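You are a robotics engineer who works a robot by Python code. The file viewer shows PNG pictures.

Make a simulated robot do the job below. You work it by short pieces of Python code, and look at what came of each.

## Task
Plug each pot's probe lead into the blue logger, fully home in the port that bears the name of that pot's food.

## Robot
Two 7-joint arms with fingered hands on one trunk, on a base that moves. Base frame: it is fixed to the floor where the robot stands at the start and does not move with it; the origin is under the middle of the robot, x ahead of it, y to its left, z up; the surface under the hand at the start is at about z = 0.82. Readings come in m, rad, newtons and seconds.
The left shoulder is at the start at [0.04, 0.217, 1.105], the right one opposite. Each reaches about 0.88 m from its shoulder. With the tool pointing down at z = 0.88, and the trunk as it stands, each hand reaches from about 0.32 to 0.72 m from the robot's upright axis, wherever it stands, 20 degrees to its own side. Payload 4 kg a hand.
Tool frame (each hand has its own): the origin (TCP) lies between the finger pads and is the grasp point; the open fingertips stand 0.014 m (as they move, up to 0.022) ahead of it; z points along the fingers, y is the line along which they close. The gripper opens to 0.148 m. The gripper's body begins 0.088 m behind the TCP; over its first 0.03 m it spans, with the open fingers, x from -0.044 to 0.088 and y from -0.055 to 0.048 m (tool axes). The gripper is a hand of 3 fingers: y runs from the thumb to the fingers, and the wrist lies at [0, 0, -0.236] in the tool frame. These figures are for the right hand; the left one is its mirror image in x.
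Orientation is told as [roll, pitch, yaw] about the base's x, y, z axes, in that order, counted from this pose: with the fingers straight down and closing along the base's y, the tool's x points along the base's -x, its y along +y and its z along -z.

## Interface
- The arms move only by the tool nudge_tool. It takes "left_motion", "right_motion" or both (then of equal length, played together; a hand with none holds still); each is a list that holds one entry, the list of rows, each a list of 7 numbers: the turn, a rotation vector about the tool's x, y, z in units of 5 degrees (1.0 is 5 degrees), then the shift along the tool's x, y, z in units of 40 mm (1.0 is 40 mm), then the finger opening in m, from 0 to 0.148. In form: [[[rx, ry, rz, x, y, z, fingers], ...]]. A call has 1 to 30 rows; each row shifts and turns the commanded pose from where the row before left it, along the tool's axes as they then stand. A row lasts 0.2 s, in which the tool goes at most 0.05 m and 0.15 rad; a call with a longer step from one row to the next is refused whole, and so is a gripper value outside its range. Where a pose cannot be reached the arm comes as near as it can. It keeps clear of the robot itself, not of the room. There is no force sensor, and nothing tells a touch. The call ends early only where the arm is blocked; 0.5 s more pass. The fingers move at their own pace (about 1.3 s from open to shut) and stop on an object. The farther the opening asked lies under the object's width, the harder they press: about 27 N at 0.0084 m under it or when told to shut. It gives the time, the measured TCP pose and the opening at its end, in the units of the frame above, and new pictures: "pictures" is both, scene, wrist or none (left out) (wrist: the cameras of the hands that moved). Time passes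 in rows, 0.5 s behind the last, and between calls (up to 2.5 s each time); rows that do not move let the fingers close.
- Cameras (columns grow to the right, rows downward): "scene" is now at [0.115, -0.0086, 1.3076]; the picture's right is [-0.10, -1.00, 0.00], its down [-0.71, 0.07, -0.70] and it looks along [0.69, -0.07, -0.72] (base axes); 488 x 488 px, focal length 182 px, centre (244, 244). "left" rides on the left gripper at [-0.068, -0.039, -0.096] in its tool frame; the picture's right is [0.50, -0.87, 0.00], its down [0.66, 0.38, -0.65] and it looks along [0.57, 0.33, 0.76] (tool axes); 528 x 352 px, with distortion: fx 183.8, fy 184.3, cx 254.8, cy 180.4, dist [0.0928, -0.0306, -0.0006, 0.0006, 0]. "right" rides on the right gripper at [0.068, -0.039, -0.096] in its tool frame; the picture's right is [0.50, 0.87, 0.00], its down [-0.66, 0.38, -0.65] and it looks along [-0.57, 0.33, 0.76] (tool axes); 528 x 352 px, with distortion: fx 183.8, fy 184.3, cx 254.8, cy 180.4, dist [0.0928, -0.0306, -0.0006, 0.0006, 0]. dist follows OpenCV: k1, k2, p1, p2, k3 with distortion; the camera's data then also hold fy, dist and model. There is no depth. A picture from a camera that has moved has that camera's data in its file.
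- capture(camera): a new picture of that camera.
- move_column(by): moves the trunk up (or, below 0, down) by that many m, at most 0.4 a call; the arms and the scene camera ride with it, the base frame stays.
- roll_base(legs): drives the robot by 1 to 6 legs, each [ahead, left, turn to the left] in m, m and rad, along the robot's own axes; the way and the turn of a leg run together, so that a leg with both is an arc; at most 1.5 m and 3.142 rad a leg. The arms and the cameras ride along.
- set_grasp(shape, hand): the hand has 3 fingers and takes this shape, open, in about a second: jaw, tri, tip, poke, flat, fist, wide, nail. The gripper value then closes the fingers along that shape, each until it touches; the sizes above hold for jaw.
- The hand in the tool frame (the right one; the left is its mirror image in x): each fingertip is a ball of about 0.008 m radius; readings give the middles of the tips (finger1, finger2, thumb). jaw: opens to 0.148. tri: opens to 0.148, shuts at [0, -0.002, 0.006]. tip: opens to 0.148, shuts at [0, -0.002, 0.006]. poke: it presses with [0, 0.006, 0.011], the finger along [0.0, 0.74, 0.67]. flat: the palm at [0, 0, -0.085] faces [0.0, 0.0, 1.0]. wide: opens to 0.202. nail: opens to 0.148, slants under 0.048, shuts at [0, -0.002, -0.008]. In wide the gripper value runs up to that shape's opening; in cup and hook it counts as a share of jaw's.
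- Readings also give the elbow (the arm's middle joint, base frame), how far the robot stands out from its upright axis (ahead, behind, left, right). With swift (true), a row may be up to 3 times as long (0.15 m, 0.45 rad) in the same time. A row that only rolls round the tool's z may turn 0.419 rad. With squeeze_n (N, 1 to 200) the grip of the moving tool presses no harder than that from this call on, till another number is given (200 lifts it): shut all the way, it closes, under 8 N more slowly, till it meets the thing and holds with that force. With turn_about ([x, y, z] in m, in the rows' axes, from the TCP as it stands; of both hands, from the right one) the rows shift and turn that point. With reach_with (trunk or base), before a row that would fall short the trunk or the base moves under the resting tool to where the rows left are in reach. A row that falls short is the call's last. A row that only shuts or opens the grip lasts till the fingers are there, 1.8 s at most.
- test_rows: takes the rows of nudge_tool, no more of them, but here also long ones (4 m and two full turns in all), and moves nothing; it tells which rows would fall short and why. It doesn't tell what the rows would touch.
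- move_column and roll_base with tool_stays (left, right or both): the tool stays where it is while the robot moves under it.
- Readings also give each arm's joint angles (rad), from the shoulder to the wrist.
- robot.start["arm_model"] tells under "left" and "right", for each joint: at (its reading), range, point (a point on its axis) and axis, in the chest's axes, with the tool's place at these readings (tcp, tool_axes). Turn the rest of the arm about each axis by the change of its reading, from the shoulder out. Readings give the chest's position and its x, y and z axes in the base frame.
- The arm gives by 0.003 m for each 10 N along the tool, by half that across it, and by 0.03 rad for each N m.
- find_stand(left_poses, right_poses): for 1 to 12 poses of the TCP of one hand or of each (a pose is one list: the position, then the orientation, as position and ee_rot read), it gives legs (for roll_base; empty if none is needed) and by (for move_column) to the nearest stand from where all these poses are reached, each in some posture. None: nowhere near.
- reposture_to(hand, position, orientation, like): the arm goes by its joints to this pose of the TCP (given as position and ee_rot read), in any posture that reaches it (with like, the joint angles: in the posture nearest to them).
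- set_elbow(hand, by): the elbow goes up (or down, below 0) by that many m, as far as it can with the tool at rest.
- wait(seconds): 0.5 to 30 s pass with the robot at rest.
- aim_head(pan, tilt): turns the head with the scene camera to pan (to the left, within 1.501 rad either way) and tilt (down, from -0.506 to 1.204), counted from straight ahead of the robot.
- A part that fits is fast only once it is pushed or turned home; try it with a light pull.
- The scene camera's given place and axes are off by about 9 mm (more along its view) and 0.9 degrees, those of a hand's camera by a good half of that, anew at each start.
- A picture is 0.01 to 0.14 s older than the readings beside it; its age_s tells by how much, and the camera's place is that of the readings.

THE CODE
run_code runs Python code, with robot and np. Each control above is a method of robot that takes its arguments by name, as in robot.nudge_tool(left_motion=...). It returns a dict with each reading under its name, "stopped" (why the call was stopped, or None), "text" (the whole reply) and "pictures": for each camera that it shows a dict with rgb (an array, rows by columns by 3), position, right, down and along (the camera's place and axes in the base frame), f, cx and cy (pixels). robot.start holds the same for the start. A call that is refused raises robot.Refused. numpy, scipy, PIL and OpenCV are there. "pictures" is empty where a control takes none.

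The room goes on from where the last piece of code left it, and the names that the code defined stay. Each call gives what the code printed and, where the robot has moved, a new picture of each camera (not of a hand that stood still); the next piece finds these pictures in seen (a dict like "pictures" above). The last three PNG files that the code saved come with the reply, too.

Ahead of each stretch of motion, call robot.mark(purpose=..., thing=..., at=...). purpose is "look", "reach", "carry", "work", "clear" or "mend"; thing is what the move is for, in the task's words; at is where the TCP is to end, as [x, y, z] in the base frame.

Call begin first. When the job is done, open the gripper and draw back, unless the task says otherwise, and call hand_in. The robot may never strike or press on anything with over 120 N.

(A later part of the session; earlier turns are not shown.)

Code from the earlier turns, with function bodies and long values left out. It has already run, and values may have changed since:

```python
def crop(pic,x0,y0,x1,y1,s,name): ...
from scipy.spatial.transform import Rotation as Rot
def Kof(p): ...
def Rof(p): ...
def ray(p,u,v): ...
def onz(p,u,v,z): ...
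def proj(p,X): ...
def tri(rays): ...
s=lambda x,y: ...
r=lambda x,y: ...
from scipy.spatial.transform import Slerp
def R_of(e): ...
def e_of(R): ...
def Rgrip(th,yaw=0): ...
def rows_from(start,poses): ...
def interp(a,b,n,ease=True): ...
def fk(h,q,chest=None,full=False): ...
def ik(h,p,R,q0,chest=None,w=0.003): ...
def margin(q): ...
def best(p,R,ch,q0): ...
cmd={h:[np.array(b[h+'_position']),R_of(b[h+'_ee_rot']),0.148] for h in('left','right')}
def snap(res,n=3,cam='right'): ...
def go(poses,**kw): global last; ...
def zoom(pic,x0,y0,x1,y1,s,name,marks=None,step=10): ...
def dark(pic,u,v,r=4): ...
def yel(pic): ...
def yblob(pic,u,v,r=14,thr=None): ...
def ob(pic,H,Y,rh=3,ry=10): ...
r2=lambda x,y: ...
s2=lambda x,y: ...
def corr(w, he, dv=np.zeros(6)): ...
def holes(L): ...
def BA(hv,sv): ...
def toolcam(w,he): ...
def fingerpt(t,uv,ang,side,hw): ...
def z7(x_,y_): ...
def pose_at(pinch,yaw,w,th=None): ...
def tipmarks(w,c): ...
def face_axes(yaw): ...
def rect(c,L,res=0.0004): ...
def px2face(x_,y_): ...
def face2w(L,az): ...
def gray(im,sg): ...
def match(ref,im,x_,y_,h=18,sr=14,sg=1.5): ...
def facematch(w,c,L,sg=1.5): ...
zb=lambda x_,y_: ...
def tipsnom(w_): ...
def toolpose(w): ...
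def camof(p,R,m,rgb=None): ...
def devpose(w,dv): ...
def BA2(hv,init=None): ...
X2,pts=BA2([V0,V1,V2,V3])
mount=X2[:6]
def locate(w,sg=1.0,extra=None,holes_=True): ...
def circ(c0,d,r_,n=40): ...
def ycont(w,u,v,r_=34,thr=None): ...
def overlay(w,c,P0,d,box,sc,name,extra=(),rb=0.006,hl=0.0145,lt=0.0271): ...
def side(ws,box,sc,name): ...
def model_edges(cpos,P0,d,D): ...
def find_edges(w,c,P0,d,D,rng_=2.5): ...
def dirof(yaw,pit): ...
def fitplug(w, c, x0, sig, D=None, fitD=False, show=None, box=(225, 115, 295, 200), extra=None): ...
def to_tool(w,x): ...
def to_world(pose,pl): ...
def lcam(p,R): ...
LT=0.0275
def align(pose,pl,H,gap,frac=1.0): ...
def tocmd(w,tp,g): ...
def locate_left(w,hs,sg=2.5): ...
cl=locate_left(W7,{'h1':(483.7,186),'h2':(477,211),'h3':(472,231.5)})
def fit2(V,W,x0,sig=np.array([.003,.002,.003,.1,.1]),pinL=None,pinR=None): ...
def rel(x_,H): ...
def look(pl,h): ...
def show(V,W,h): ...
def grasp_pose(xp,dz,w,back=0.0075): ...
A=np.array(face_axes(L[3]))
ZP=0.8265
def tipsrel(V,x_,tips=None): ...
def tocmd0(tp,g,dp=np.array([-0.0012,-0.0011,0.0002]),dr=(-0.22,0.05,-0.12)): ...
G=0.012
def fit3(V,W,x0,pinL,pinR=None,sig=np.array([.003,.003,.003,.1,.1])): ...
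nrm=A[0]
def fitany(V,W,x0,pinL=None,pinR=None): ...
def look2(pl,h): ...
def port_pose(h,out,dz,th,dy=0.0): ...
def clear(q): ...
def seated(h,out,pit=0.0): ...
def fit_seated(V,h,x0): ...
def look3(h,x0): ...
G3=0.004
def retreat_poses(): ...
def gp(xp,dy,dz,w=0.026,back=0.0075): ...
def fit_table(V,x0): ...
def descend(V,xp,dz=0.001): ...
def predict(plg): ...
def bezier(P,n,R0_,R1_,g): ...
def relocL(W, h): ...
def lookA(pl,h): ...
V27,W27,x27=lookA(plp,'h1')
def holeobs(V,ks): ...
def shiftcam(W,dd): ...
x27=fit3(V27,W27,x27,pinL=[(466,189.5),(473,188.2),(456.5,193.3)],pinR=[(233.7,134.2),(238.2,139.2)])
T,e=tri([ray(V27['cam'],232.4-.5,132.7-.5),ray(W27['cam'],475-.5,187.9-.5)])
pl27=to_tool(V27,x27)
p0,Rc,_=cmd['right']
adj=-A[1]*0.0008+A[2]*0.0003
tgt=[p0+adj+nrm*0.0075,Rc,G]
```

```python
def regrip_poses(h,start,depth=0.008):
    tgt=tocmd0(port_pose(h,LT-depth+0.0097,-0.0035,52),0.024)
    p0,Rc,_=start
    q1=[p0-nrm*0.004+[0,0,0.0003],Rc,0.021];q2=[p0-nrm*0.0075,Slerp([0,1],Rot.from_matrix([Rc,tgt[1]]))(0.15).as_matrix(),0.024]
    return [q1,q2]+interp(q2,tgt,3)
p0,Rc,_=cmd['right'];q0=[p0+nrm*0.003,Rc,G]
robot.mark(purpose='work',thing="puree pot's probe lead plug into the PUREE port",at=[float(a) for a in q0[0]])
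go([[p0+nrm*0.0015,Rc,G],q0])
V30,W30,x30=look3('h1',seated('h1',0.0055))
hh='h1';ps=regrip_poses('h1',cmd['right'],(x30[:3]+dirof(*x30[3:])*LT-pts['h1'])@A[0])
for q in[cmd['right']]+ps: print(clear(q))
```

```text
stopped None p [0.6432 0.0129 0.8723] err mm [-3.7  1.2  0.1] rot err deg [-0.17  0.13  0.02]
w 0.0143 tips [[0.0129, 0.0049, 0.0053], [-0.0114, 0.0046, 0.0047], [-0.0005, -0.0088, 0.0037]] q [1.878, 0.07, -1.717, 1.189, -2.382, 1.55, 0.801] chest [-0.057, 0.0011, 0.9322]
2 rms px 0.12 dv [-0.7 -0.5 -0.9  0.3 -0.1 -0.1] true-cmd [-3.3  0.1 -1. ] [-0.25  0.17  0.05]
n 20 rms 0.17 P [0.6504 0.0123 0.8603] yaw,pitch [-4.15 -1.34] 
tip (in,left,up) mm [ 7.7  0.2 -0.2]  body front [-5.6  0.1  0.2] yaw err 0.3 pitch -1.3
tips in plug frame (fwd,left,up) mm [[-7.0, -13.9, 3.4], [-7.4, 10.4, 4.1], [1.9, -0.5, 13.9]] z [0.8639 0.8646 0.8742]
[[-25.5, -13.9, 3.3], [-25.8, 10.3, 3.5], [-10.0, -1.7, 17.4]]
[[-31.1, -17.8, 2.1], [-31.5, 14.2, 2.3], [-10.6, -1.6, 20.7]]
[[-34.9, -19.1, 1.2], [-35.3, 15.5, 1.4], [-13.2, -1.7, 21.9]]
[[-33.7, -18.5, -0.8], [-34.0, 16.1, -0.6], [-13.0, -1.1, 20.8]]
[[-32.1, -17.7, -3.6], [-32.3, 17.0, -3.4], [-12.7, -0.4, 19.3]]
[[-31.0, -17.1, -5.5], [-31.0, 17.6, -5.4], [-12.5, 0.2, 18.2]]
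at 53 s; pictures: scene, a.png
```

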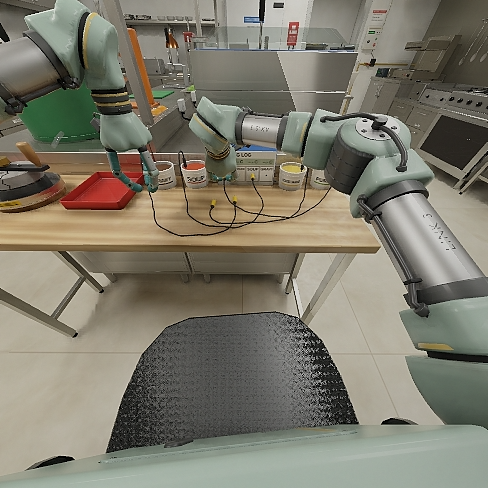

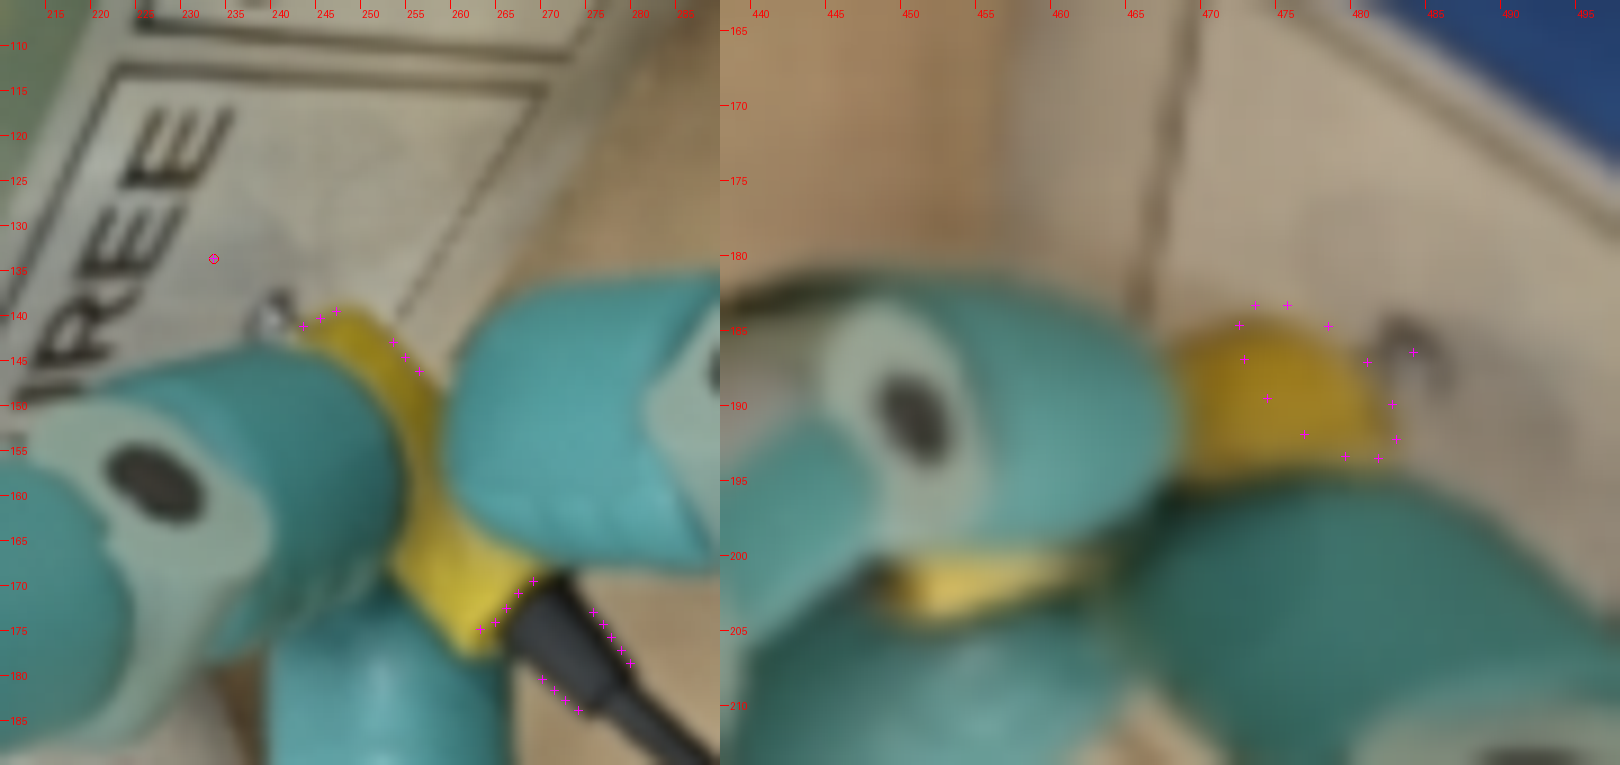

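```python
def regrip_poses(h,start,depth=0.008):
    tgt=tocmd0(port_pose(h,LT-depth+0.0097,-0.0038,52),0.024)
    p0,Rc,_=start
    q1=[p0-nrm*0.002,Rc,0.019];q2=[p0-nrm*0.0045+[0,0,-0.0003],Slerp([0,1],Rot.from_matrix([Rc,tgt[1]]))(0.2).as_matrix(),0.024]
    return [q1,q2]+interp(q2,tgt,3)
ps=regrip_poses('h1',cmd['right'],0.0077)
for q in[cmd['right']]+ps: print(clear(q))
robot.mark(purpose='work',thing="puree pot's probe lead plug: firmer hold to press it home",at=[float(a) for a in ps[-1][0]])
go(ps)
V31,W31,x31=look3('h1',seated('h1',0.0056,0.04))
```

```text
[[-25.5, -13.9, 3.3], [-25.8, 10.3, 3.5], [-10.0, -1.7, 17.4]]
[[-28.7, -16.9, 2.2], [-29.1, 13.4, 2.3], [-9.3, -1.6, 19.7]]
[[-31.8, -19.1, 0.9], [-32.2, 15.5, 1.1], [-10.3, -1.7, 21.8]]
[[-31.6, -18.5, -1.1], [-31.8, 16.1, -0.9], [-10.9, -1.1, 20.6]]
[[-31.2, -17.7, -3.9], [-31.4, 17.0, -3.7], [-11.9, -0.4, 19.1]]
[[-31.0, -17.1, -5.8], [-31.1, 17.6, -5.7], [-12.6, 0.2, 17.9]]
stopped None p [0.6387 0.0145 0.8665] err mm [-3.1  0.3  1.1] rot err deg [-0.32  0.21  0.07]
w 0.0237 tips [[0.018, 0.0102, 0.0065], [-0.0179, 0.0102, 0.0063], [0.0003, -0.0195, 0.0062]] q [1.878, 0.101, -1.803, 1.388, -2.594, 1.52, 1.066] chest [-0.0565, 0.0002, 0.9362]
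code15:11: RuntimeWarning: overflow encountered in cast
  X=L[:3]+A[...,None]*a+Z[...,None]*u;uv=proj(c,X.reshape(-1,3)).reshape(*A.shape,2).astype(np.float32)
2 rms px 0.1 dv [ 0.1 -0.7 -0.7  0.5  0.1 -0.2] true-cmd [-1.4 -1.  -0.1] [-0.29  0.19  0.1 ]
n 46 rms 0.26 P [0.6506 0.012  0.8583] yaw,pitch [-4.28  4.25] 
tip (in,left,up) mm [ 7.9 -0.1  0.5]  body front [-5.5 -0.2 -0.5] yaw err 0.2 pitch 4.2
tips in plug frame (fwd,left,up) mm [[-11.8, -17.7, -4.1], [-11.9, 18.2, -4.1], [8.0, 0.1, 18.0]] z [0.8533 0.8533 0.8768]
at 55 s; pictures: scene, right, a.png
```

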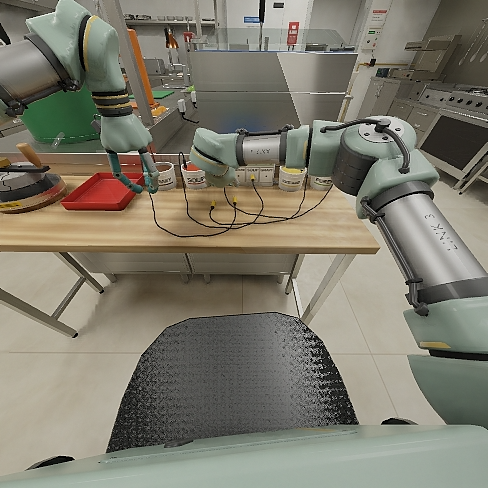

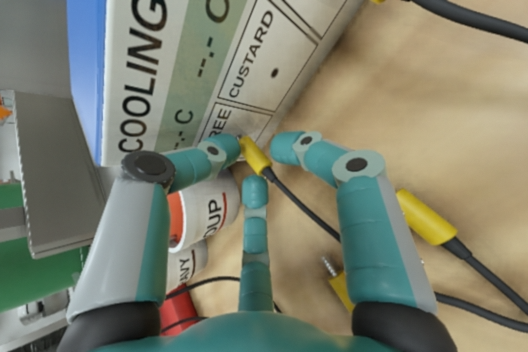

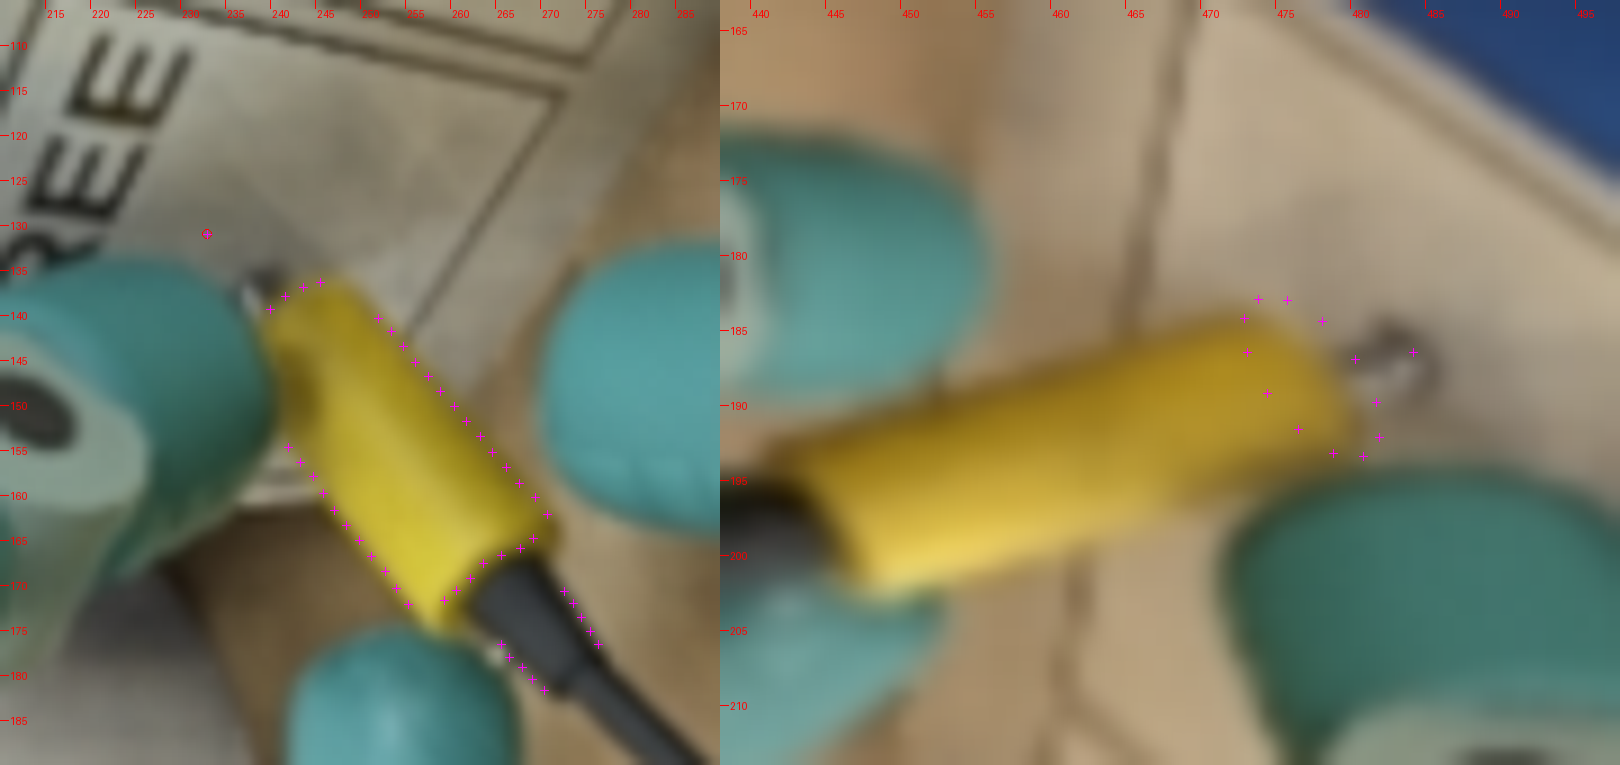

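```python
def press_home(h,name,gap):
    p0,Rc,_=cmd['right'];p1=p0-A[1]*0.0015+nrm*0.0005
    robot.mark(purpose='work',thing=name+": firmer hold to press it home",at=[float(a) for a in p1])
    go([[p1,Rc,0.024],[p1,Rc,G3]],squeeze_n=22)
    V,W,x_=look3(h,seated(h,gap,0.04))
    return V,W,x_
V32,W32,x32=press_home('h1',"puree pot's probe lead plug",0.0055)
```

```text
stopped None p [0.6422 0.0114 0.8655] err mm [ 0.  -1.2  0.1] rot err deg [-0.33  0.09  0.07]
w 0.0113 tips [[0.0106, 0.0054, 0.0049], [-0.011, 0.0061, 0.0052], [0.0005, -0.0111, 0.005]] q [1.878, 0.106, -1.803, 1.391, -2.599, 1.518, 1.068] chest [-0.0563, 0.0002, 0.9362]
3 rms px 0.32 dv [-1.  -0.7 -0.2  0.6 -0.2  0.1] true-cmd [-1.  -1.4 -0.2] [-0.32  0.04  0.15]
n 18 rms 0.35 P [0.6508 0.0121 0.8587] yaw,pitch [-4.44  3.21] 
tip (in,left,up) mm [ 8.1 -0.1  0.4]  body front [-5.3 -0.1 -0.3] yaw err 0.0 pitch 3.2
tips in plug frame (fwd,left,up) mm [[-8.9, -12.3, -0.2], [-9.3, 9.3, -0.9], [2.0, -2.1, 12.2]] z [0.858  0.8572 0.8709]
at 57 s; pictures: scene, right, a.png
```

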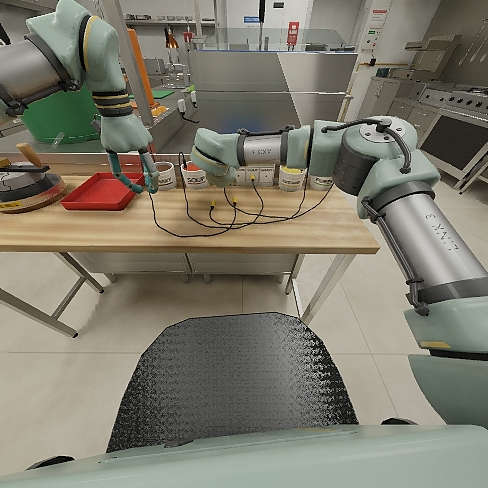

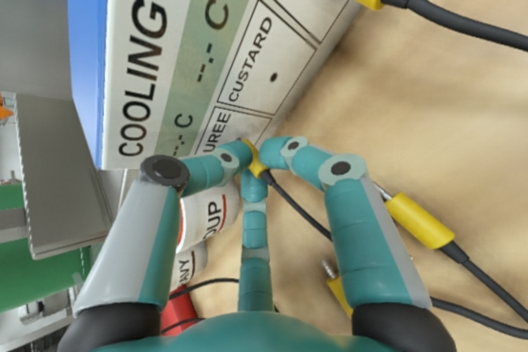

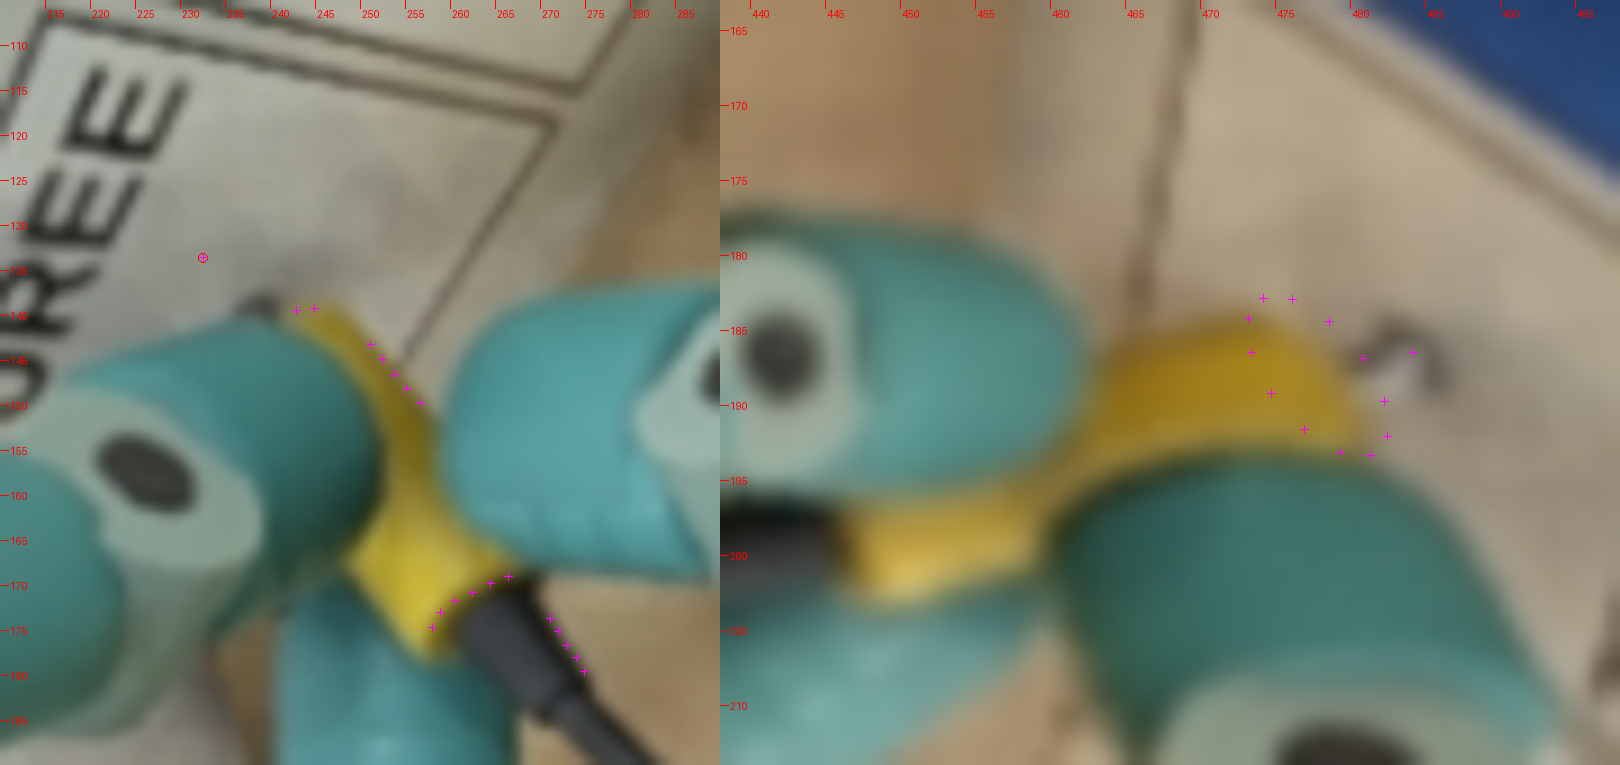

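```python
def push(h,name,x_,travel=0.0175):
    pr=A@(x_[:3]-dirof(*x_[3:])*0.0095-pts[h]);print('pinch off axis mm',pr*1e3)
    adj=-(A[1]*pr[1]+A[2]*pr[2])*0.8+A[2]*0.0005;lat=-A[1]*0.001
    p0,Rc,_=cmd['right'];ps=[[p0+nrm*travel*t+adj*min(1,t*5)+lat*t,Rc,G3] for t in(0.1,0.3,0.52,0.72,0.88,1.0)]
    robot.mark(purpose='work',thing=name+": press home",at=[float(a) for a in ps[-1][0]])
    go(ps)
    return look3(h,seated(h,0.001))
V33,W33,x33=push('h1',"puree pot's probe lead plug",x32)
```

```text
pinch off axis mm [-28.8163  -0.1231  -1.6691]
stopped None p [0.6501 0.0117 0.8676] err mm [-9.5  1.3  0.4] rot err deg [-0.29  0.66  0.3 ]
w 0.0121 tips [[0.0097, 0.0087, 0.0054], [-0.011, 0.0081, 0.0065], [0.0002, -0.0079, 0.0033]] q [1.862, 0.093, -1.792, 1.319, -2.571, 1.487, 1.023] chest [-0.0587, 0.0015, 0.9359]
2 rms px 0.17 dv [-1.6  0.3 -0.4  0.1 -0.2 -0. ] true-cmd [-8.2  1.1 -0.6] [-0.29  0.65  0.28]
n 17 rms 0.3 P [0.6576 0.0124 0.8591] yaw,pitch [-6.93  3.48] 
tip (in,left,up) mm [14.8 -0.5  1. ]  body front [1.5 0.  0.1] yaw err -2.4 pitch 3.5
tips in plug frame (fwd,left,up) mm [[-7.0, -11.4, -2.2], [-6.8, 9.3, -2.5], [2.1, -1.5, 11.6]] z [0.8565 0.8562 0.8707]
at 58 s; pictures: scene, right, a.png
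```

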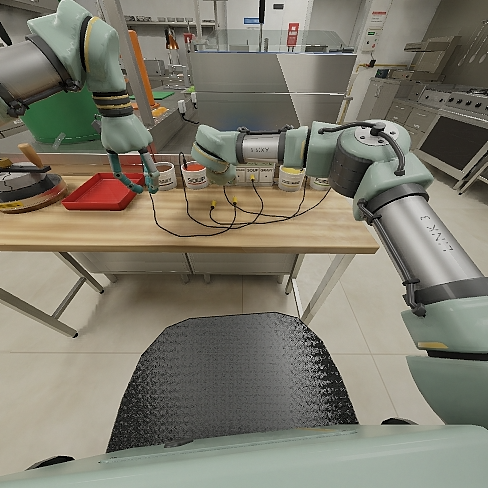

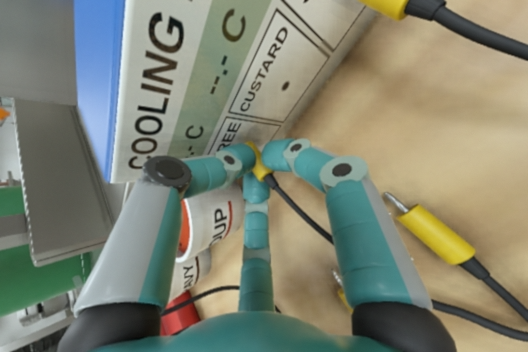

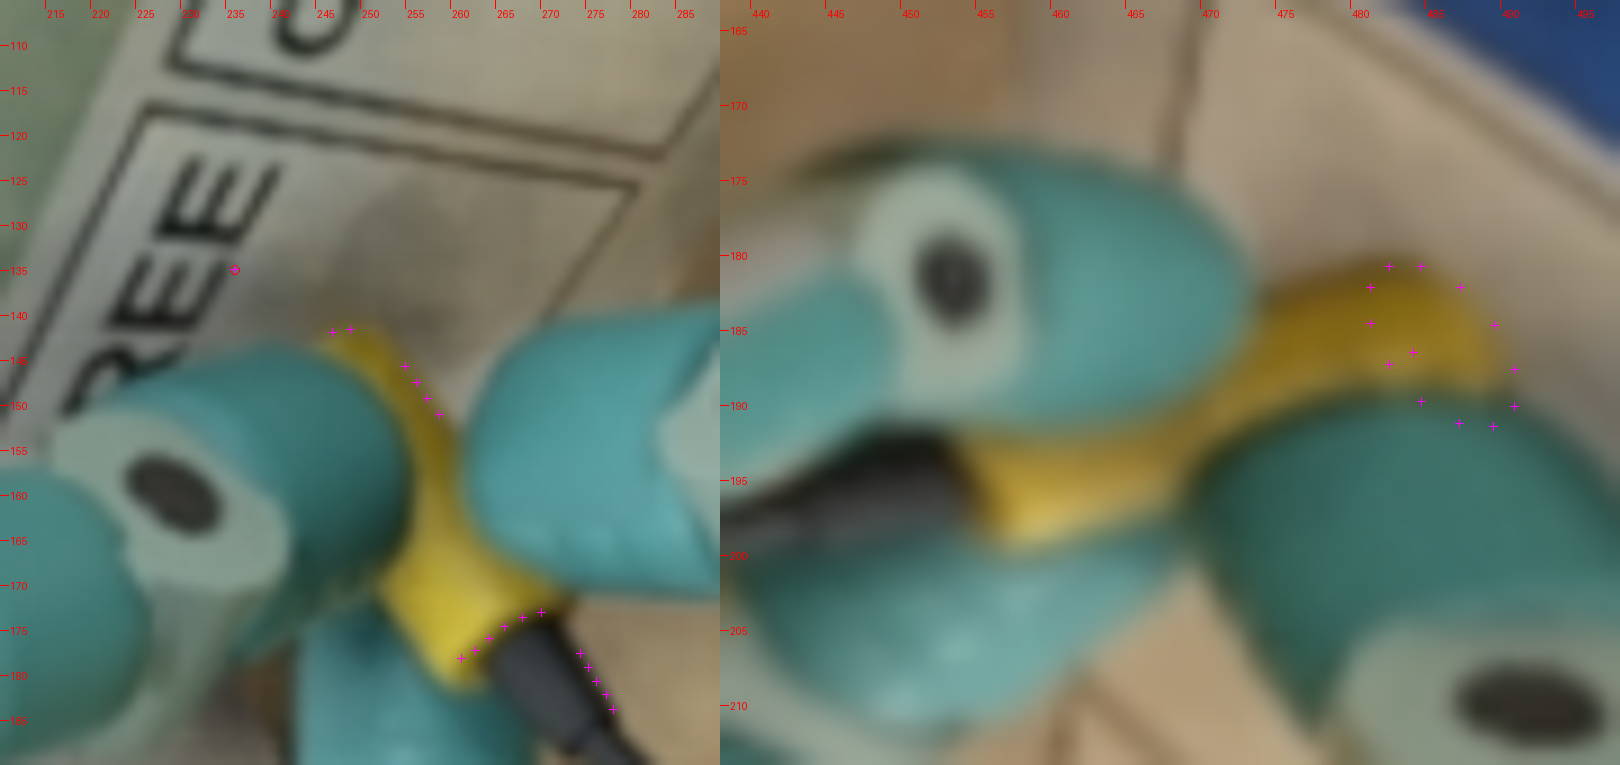

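```python
def pull(h,name,back=0.012):
    p0,Rc,_=cmd['right'];adj=A[1]*0.001
    tgt=[p0-nrm*back+adj,Rc,G3]
    robot.mark(purpose='work',thing=name+": light check pull",at=[float(a) for a in tgt[0]])
    go([[p0-nrm*0.005+adj*.5,Rc,G3],[p0-nrm*0.010+adj,Rc,G3],tgt])
    return look3(h,seated(h,0.0))
V34,W34,x34=pull('h1',"puree pot's probe lead plug")
Sx=robot.capture(camera='scene')['pictures']['scene'];zoom(Sx,170,165,310,250,8,'b.png')
zoom(V34,240,130,528,352,4,'c.png')
```

```text
stopped None p [0.6481 0.0111 0.8661] err mm [ 0.4 -1.2 -1.1] rot err deg [-0.34  0.03  0.07]
w 0.0121 tips [[0.0109, 0.0056, 0.0047], [-0.0106, 0.0048, 0.0056], [-0.0009, -0.0102, 0.0032]] q [1.871, 0.101, -1.798, 1.36, -2.59, 1.503, 1.049] chest [-0.0557, 0.0024, 0.9359]
2 rms px 0.09 dv [ 0.3 -0.6 -0.3  0.4  0.1 -0.1] true-cmd [ 0.6 -1.5 -1.2] [-0.34  0.08  0.1 ]
n 16 rms 0.21 P [0.6572 0.012  0.8591] yaw,pitch [-6.24  2.78] 
tip (in,left,up) mm [14.4 -0.6  0.6]  body front [ 1.1 -0.2 -0. ] yaw err -1.8 pitch 2.8
tips in plug frame (fwd,left,up) mm [[-8.1, -13.1, 0.0], [-7.7, 8.5, 0.0], [0.7, -0.9, 13.0]] z [0.8587 0.8588 0.8721]
at 59 s; pictures: scene, a.png, b.png, c.png
```

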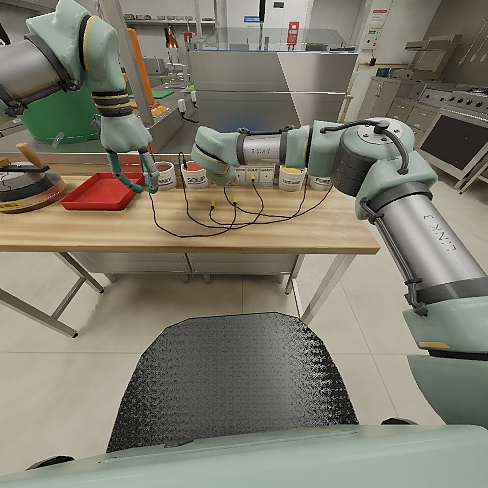

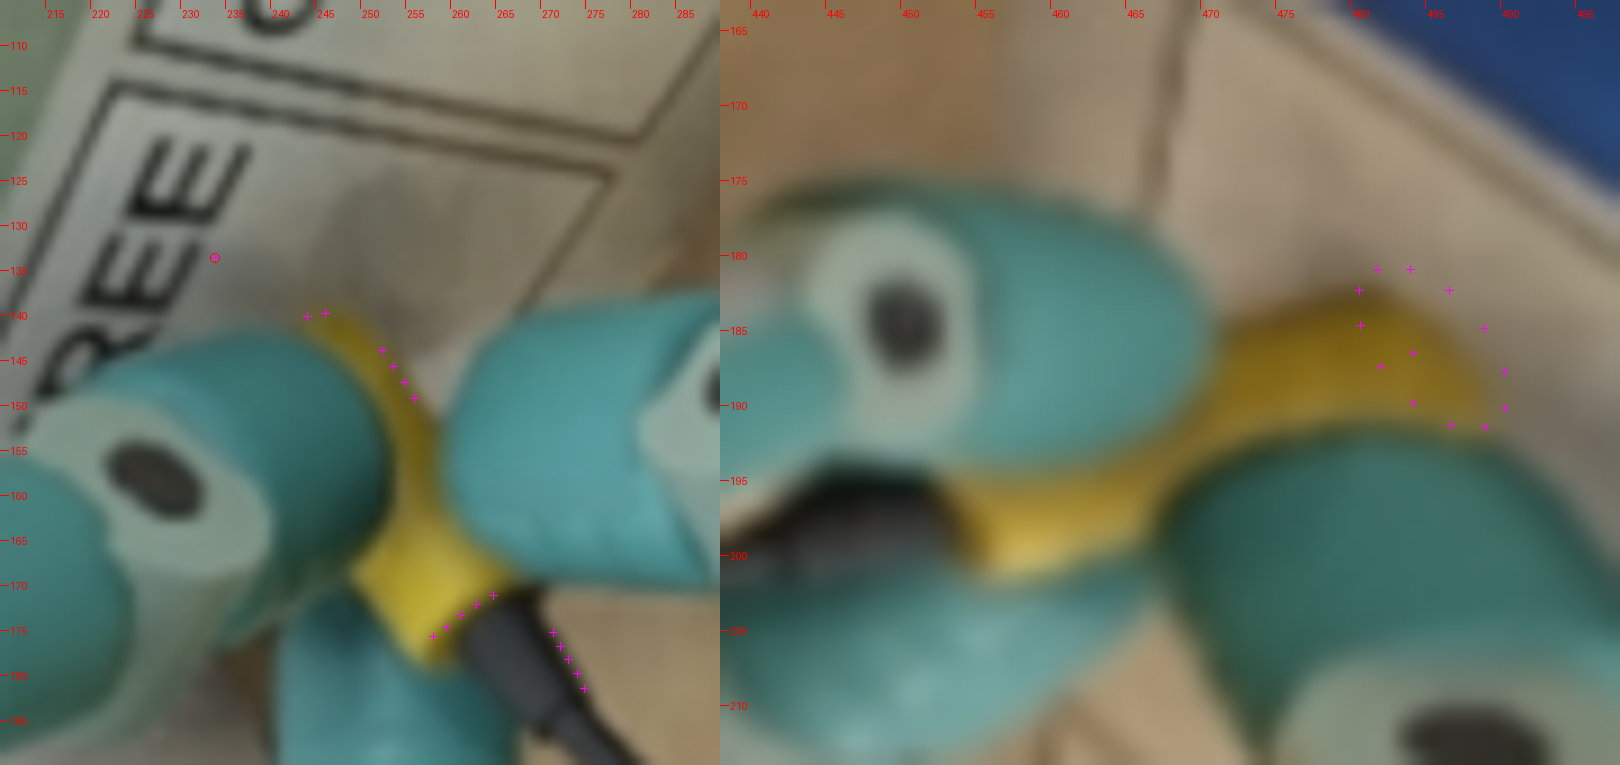

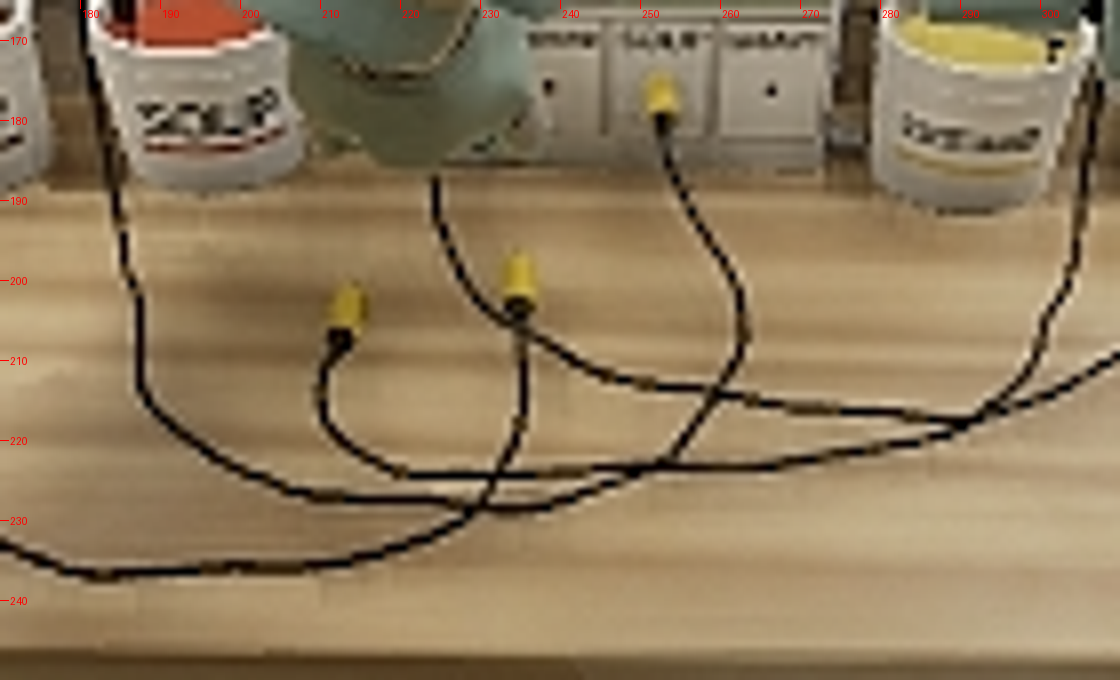

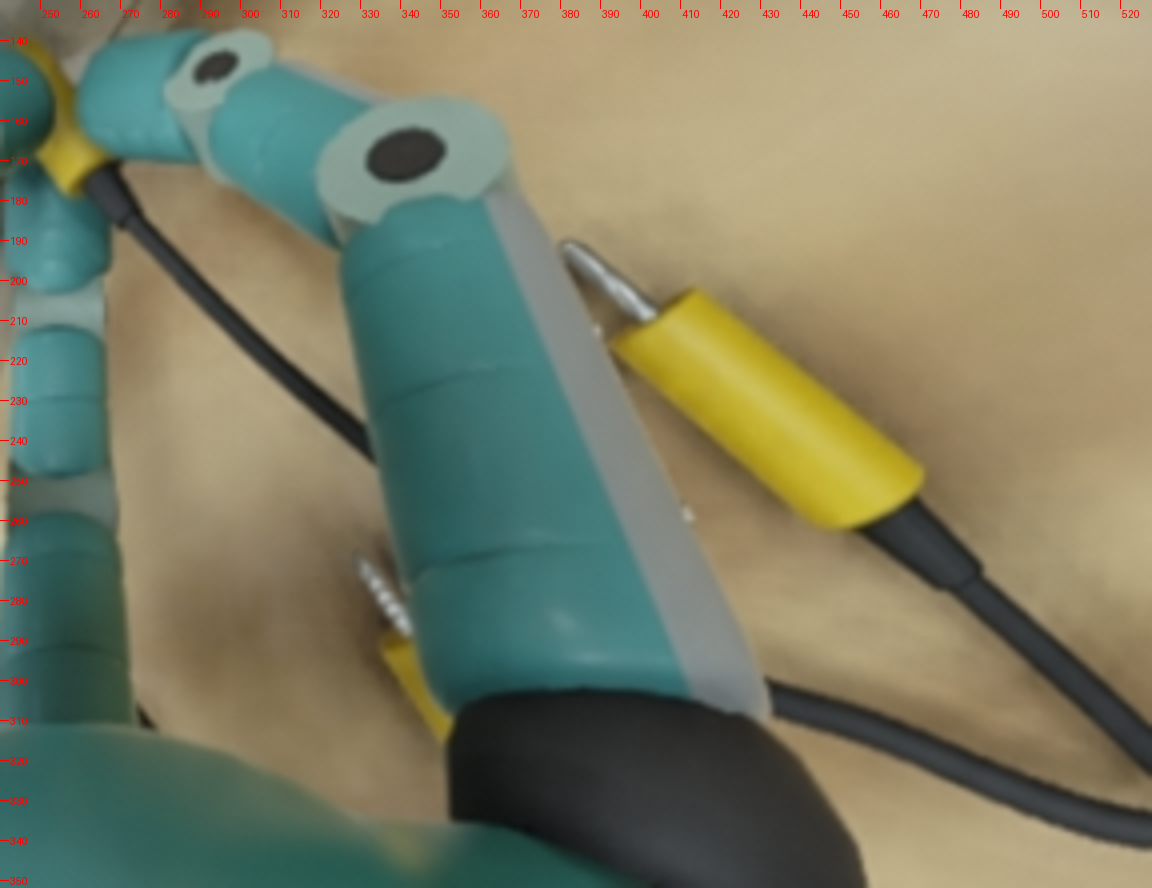

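```python
x2=fit_table(V34,np.r_[pts['p2'][:2],ZP,X2[16],0]);x2[4]=0
ps=retreat_poses()
robot.mark(purpose='clear',thing="puree pot's probe lead plug",at=[float(a) for a in ps[-1][0]])
go(ps)
V35,W35,x35=look3('h1',seated('h1',0.0))
tgt=gp(x2,-0.006,0.024)
ps=bezier([cmd['right'][0],cmd['right'][0]+[-0.03,-0.012,0.008],tgt[0]+[0.008,0,0.02],tgt[0]],7,cmd['right'][1],tgt[1],0.026)
for q in ps: print((q[0]+tipsnom(.026)@q[1].T)[:2].round(3).tolist())
robot.mark(purpose='reach',thing="gravy pot's probe lead plug",at=[float(a) for a in tgt[0]])
go(ps)
V36=snap(last);locate(V36,extra=holeobs(V36 if 'cam' in V36 else dict(V36,cam=camof(*toolpose(V36),mount)),['h2','h1']));zoom(V36,130,60,400,330,4,'b.png')
Sx=robot.capture(camera='scene')['pictures']['scene'];zoom(Sx,205,180,275,235,14,'c.png',step=5)
```

```text
n 52 rms 0.17 P [ 0.5628 -0.0185  0.8265] yaw,pitch [-1.45  0.15] 
stopped None p [0.6299 0.0118 0.8771] err mm [-0.8 -1.8 -2.1] rot err deg [-0.2   0.25  0.13]
w 0.0249 tips [[0.0182, 0.011, 0.0064], [-0.018, 0.0099, 0.0059], [-0.0003, -0.0204, 0.0064]] q [1.909, 0.113, -1.798, 1.435, -2.585, 1.553, 1.07] chest [-0.057, 0.001, 0.9362]
3 rms px 0.25 dv [-1.2  0.  -0.3  0.2 -0.1  0.1] true-cmd [-2.2 -1.4 -1.6] [-0.23  0.24  0.14]
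n 48 rms 0.18 P [0.6567 0.0118 0.8593] yaw,pitch [-4.14  1.14] 
tip (in,left,up) mm [14.   0.1  0.1]  body front [ 0.6  0.  -0.2] yaw err 0.3 pitch 1.1
tips in plug frame (fwd,left,up) mm [[-29.8, -19.8, 6.3], [-29.5, 16.4, 7.4], [-9.9, -1.3, 30.5]] z [0.865  0.8662 0.8897]
[[0.618, -0.008, 0.869], [0.621, 0.028, 0.869]]
[[0.605, -0.015, 0.87], [0.607, 0.021, 0.871]]
[[0.59, -0.023, 0.87], [0.592, 0.013, 0.87]]
[[0.576, -0.031, 0.866], [0.577, 0.005, 0.866]]
[[0.565, -0.037, 0.86], [0.566, -0.001, 0.861]]
[[0.557, -0.041, 0.854], [0.558, -0.004, 0.854]]
[[0.554, -0.042, 0.848], [0.555, -0.005, 0.848]]
stopped None p [ 0.5568 -0.0245  0.859 ] err mm [-1.  -1.  -0.8] rot err deg [-0.05  0.16 -0.21]
w 0.0259 tips [[0.0182, 0.011, 0.0064], [-0.018, 0.0099, 0.0059], [0.0008, -0.0216, 0.0061]] q [1.946, 0.279, -1.772, 1.749, -2.503, 1.635, 1.089] chest [-0.057, 0.0006, 0.9362]
{'h2': [-0.77, 0.67]}
4 rms px 0.19 dv [ 0.  -0.7 -0.4  0.8  0.5 -0.3] true-cmd [-0.8 -1.3 -0.7] [-0.02  0.21 -0.18]
at 62 s; pictures: scene, right, a.png, b.png, c.png
```

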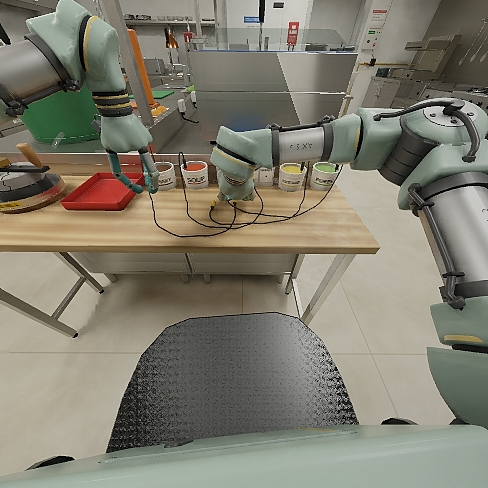

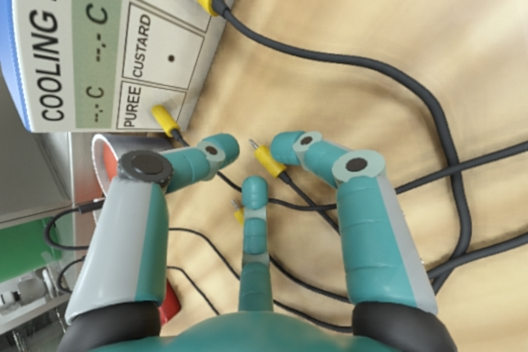

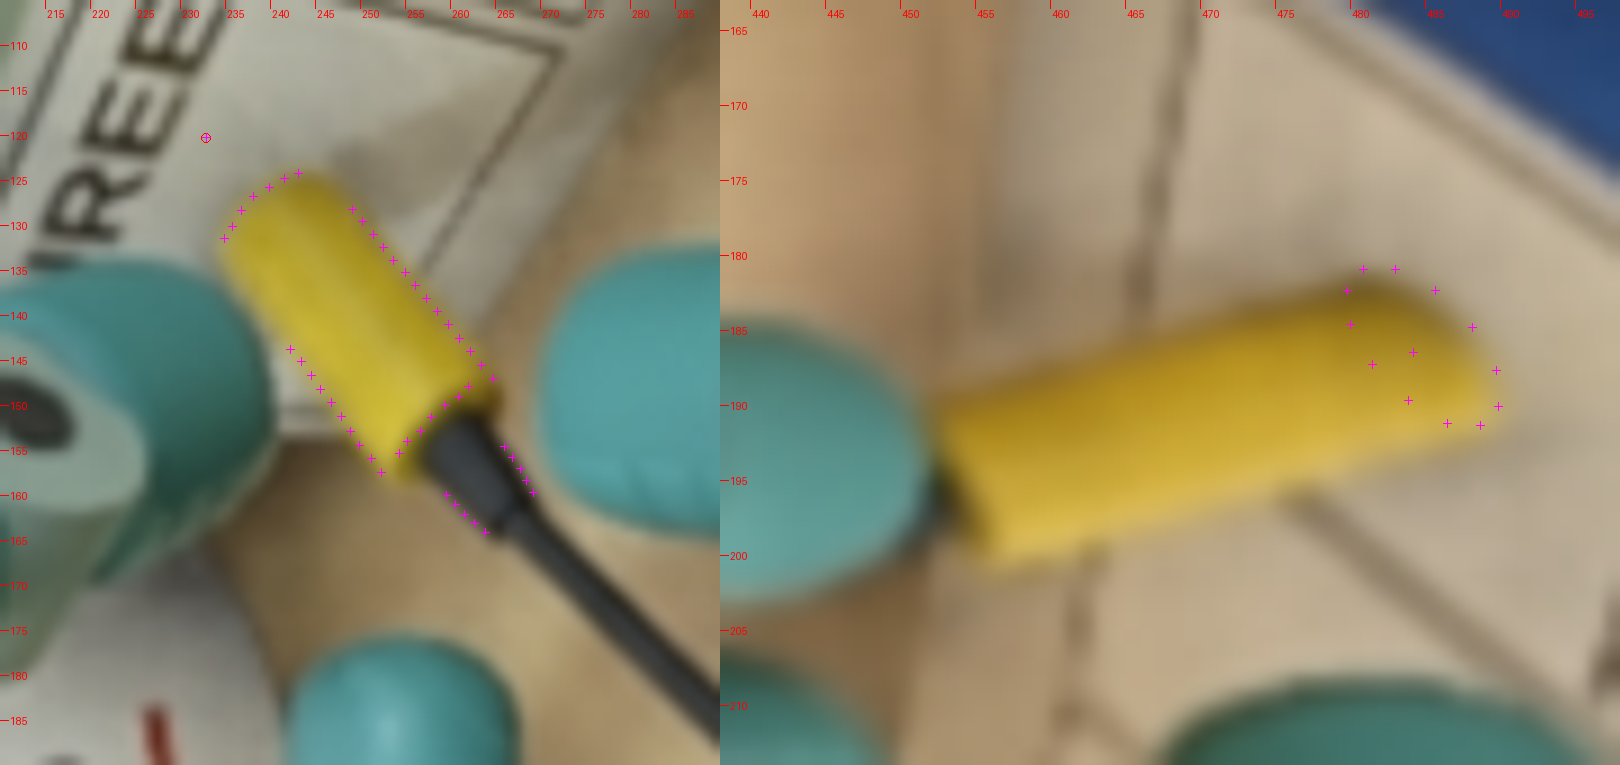

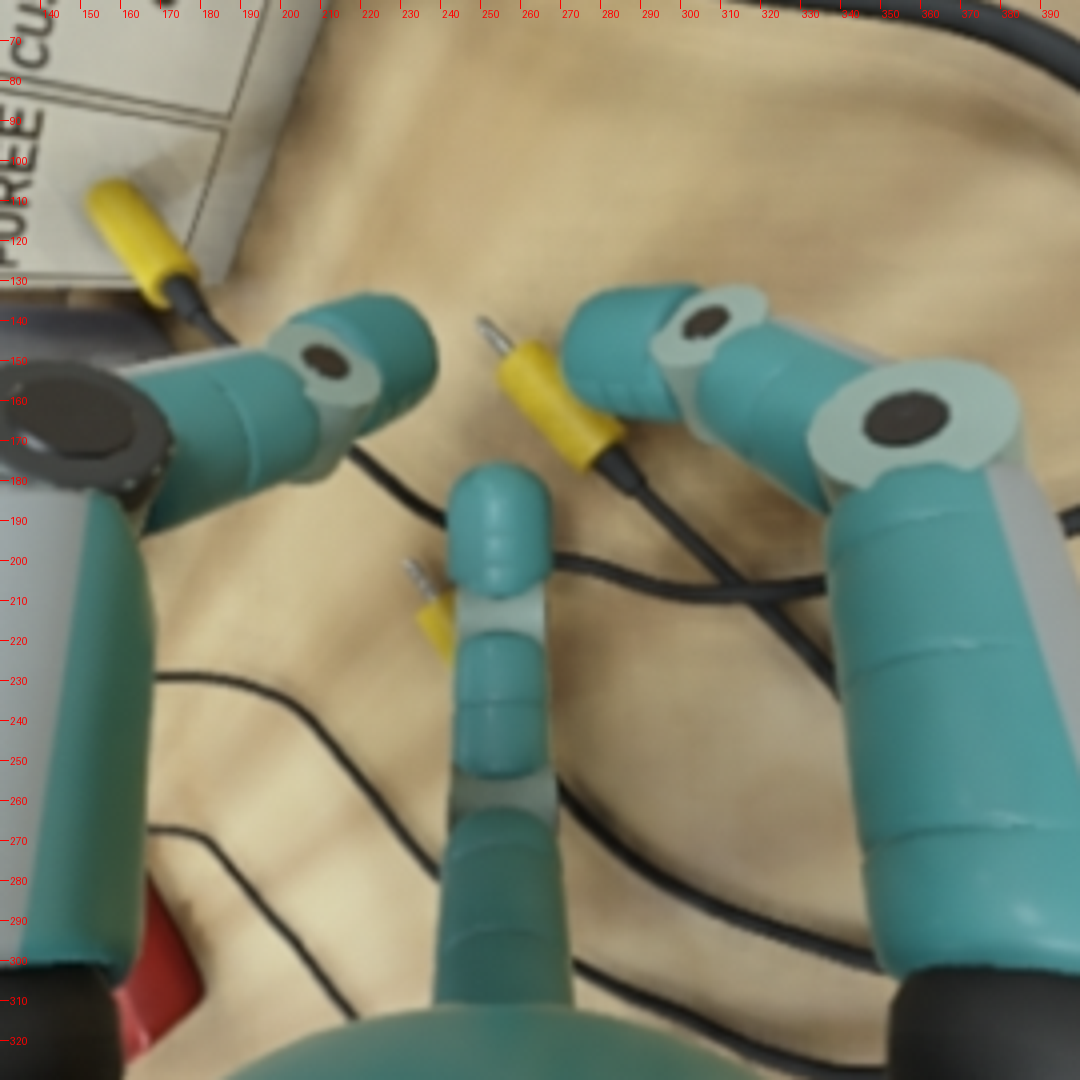

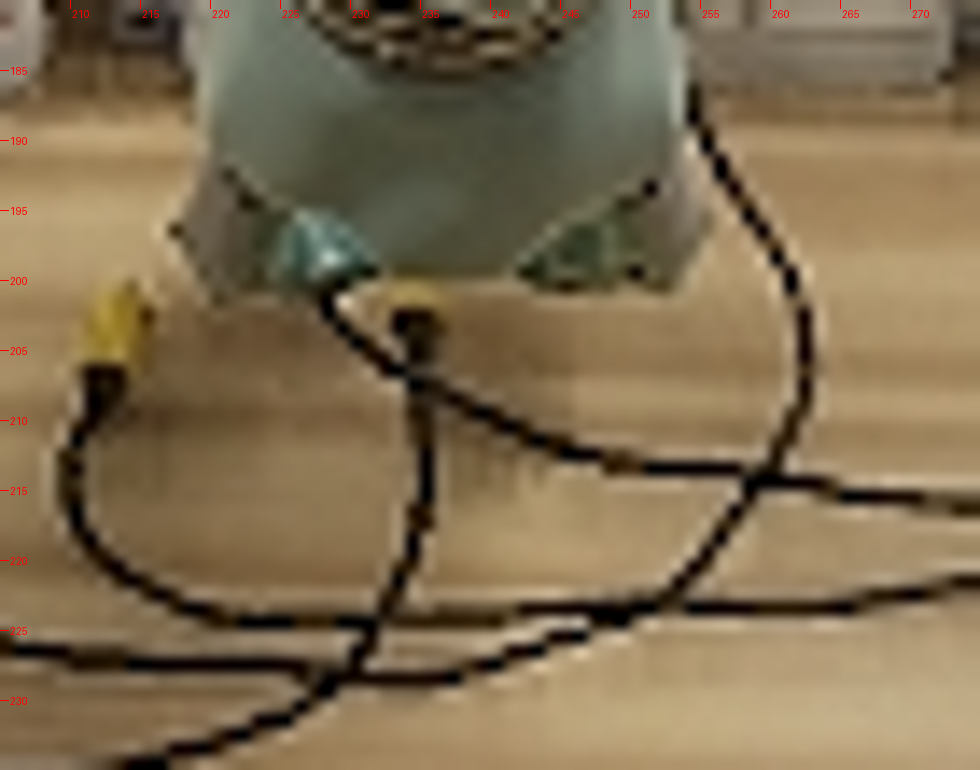

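```python
c36=V36['cam']
for uv in[(217,172),(240,190),(270,199),(300,208),(315,208)]:
    print(uv,[onz(c36,*uv,z)[:2].round(4).tolist() for z in(0.855,0.845,0.835,0.827)])
x36=fit_table(V36,x2);x36[4]=0
def gpv(V,xp,dy,dz,w=0.026,back=0.0075):
    q=grasp_pose(xp,dz,w,back);q[0]=q[0]+np.array([-np.sin(xp[3]),np.cos(xp[3]),0])*dy;return tocmd(V,q[:2],w)
ps=[gpv(V36,x36,-0.005,0.018),gpv(V36,x36,-0.001,0.012),gpv(V36,x36,0.0,0.008)]
robot.mark(purpose='reach',thing="gravy pot's probe lead plug",at=[float(a) for a in ps[-1][0]])
go(ps)
V37=snap(last);locate(V37,extra=holeobs(dict(V37,cam=camof(*toolpose(V37),mount)),['h2']));x37=fit_table(V37,x36);tipsrel(V37,x37)
zoom(V37,170,100,370,260,6,'a.png',V37['mk'])
```

```text
(217, 172) [[0.5847, 0.0088], [0.5917, 0.0185], [0.5986, 0.0282], [0.6042, 0.0359]]
(240, 190) [[0.5581, 0.0024], [0.5625, 0.0114], [0.5669, 0.0205], [0.5704, 0.0277]]
(270, 199) [[0.5356, -0.0134], [0.5377, -0.0059], [0.5399, 0.0016], [0.5416, 0.0076]]
(300, 208) [[0.5177, -0.0259], [0.518, -0.0197], [0.5184, -0.0134], [0.5187, -0.0084]]
(315, 208) [[0.5119, -0.0334], [0.5117, -0.0279], [0.5115, -0.0224], [0.5114, -0.0179]]
n 40 rms 0.12 P [ 0.5626 -0.0181  0.8265] yaw,pitch [-1.22 -0.06] 
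stopped None p [ 0.5556 -0.0183  0.845 ] err mm [-1.5 -1.6  0.2] rot err deg [-0.42  0.16 -0.15]
w 0.0259 tips [[0.0182, 0.011, 0.0064], [-0.018, 0.0099, 0.0059], [0.0008, -0.0216, 0.0061]] q [1.923, 0.262, -1.785, 1.758, -2.532, 1.634, 1.115] chest [-0.057, 0.0007, 0.9362]
{'h2': [-0.95, 0.81]}
1 rms px 0.08 dv [-0.1 -0.6 -0.4  0.1  0.3 -0.3] true-cmd [-1.1 -1.6 -0.4] [-0.37  0.12 -0.12]
n 44 rms 0.13 P [ 0.5629 -0.0178  0.8265] yaw,pitch [-1.11  0.21] 
tips in plug frame (fwd,left,up) mm [[-10.2, -19.0, 5.7], [-9.8, 17.2, 6.6], [13.1, -1.5, 28.4]] z [0.8322 0.8331 0.855 ]
at 63 s; pictures: scene, right, a.png
```

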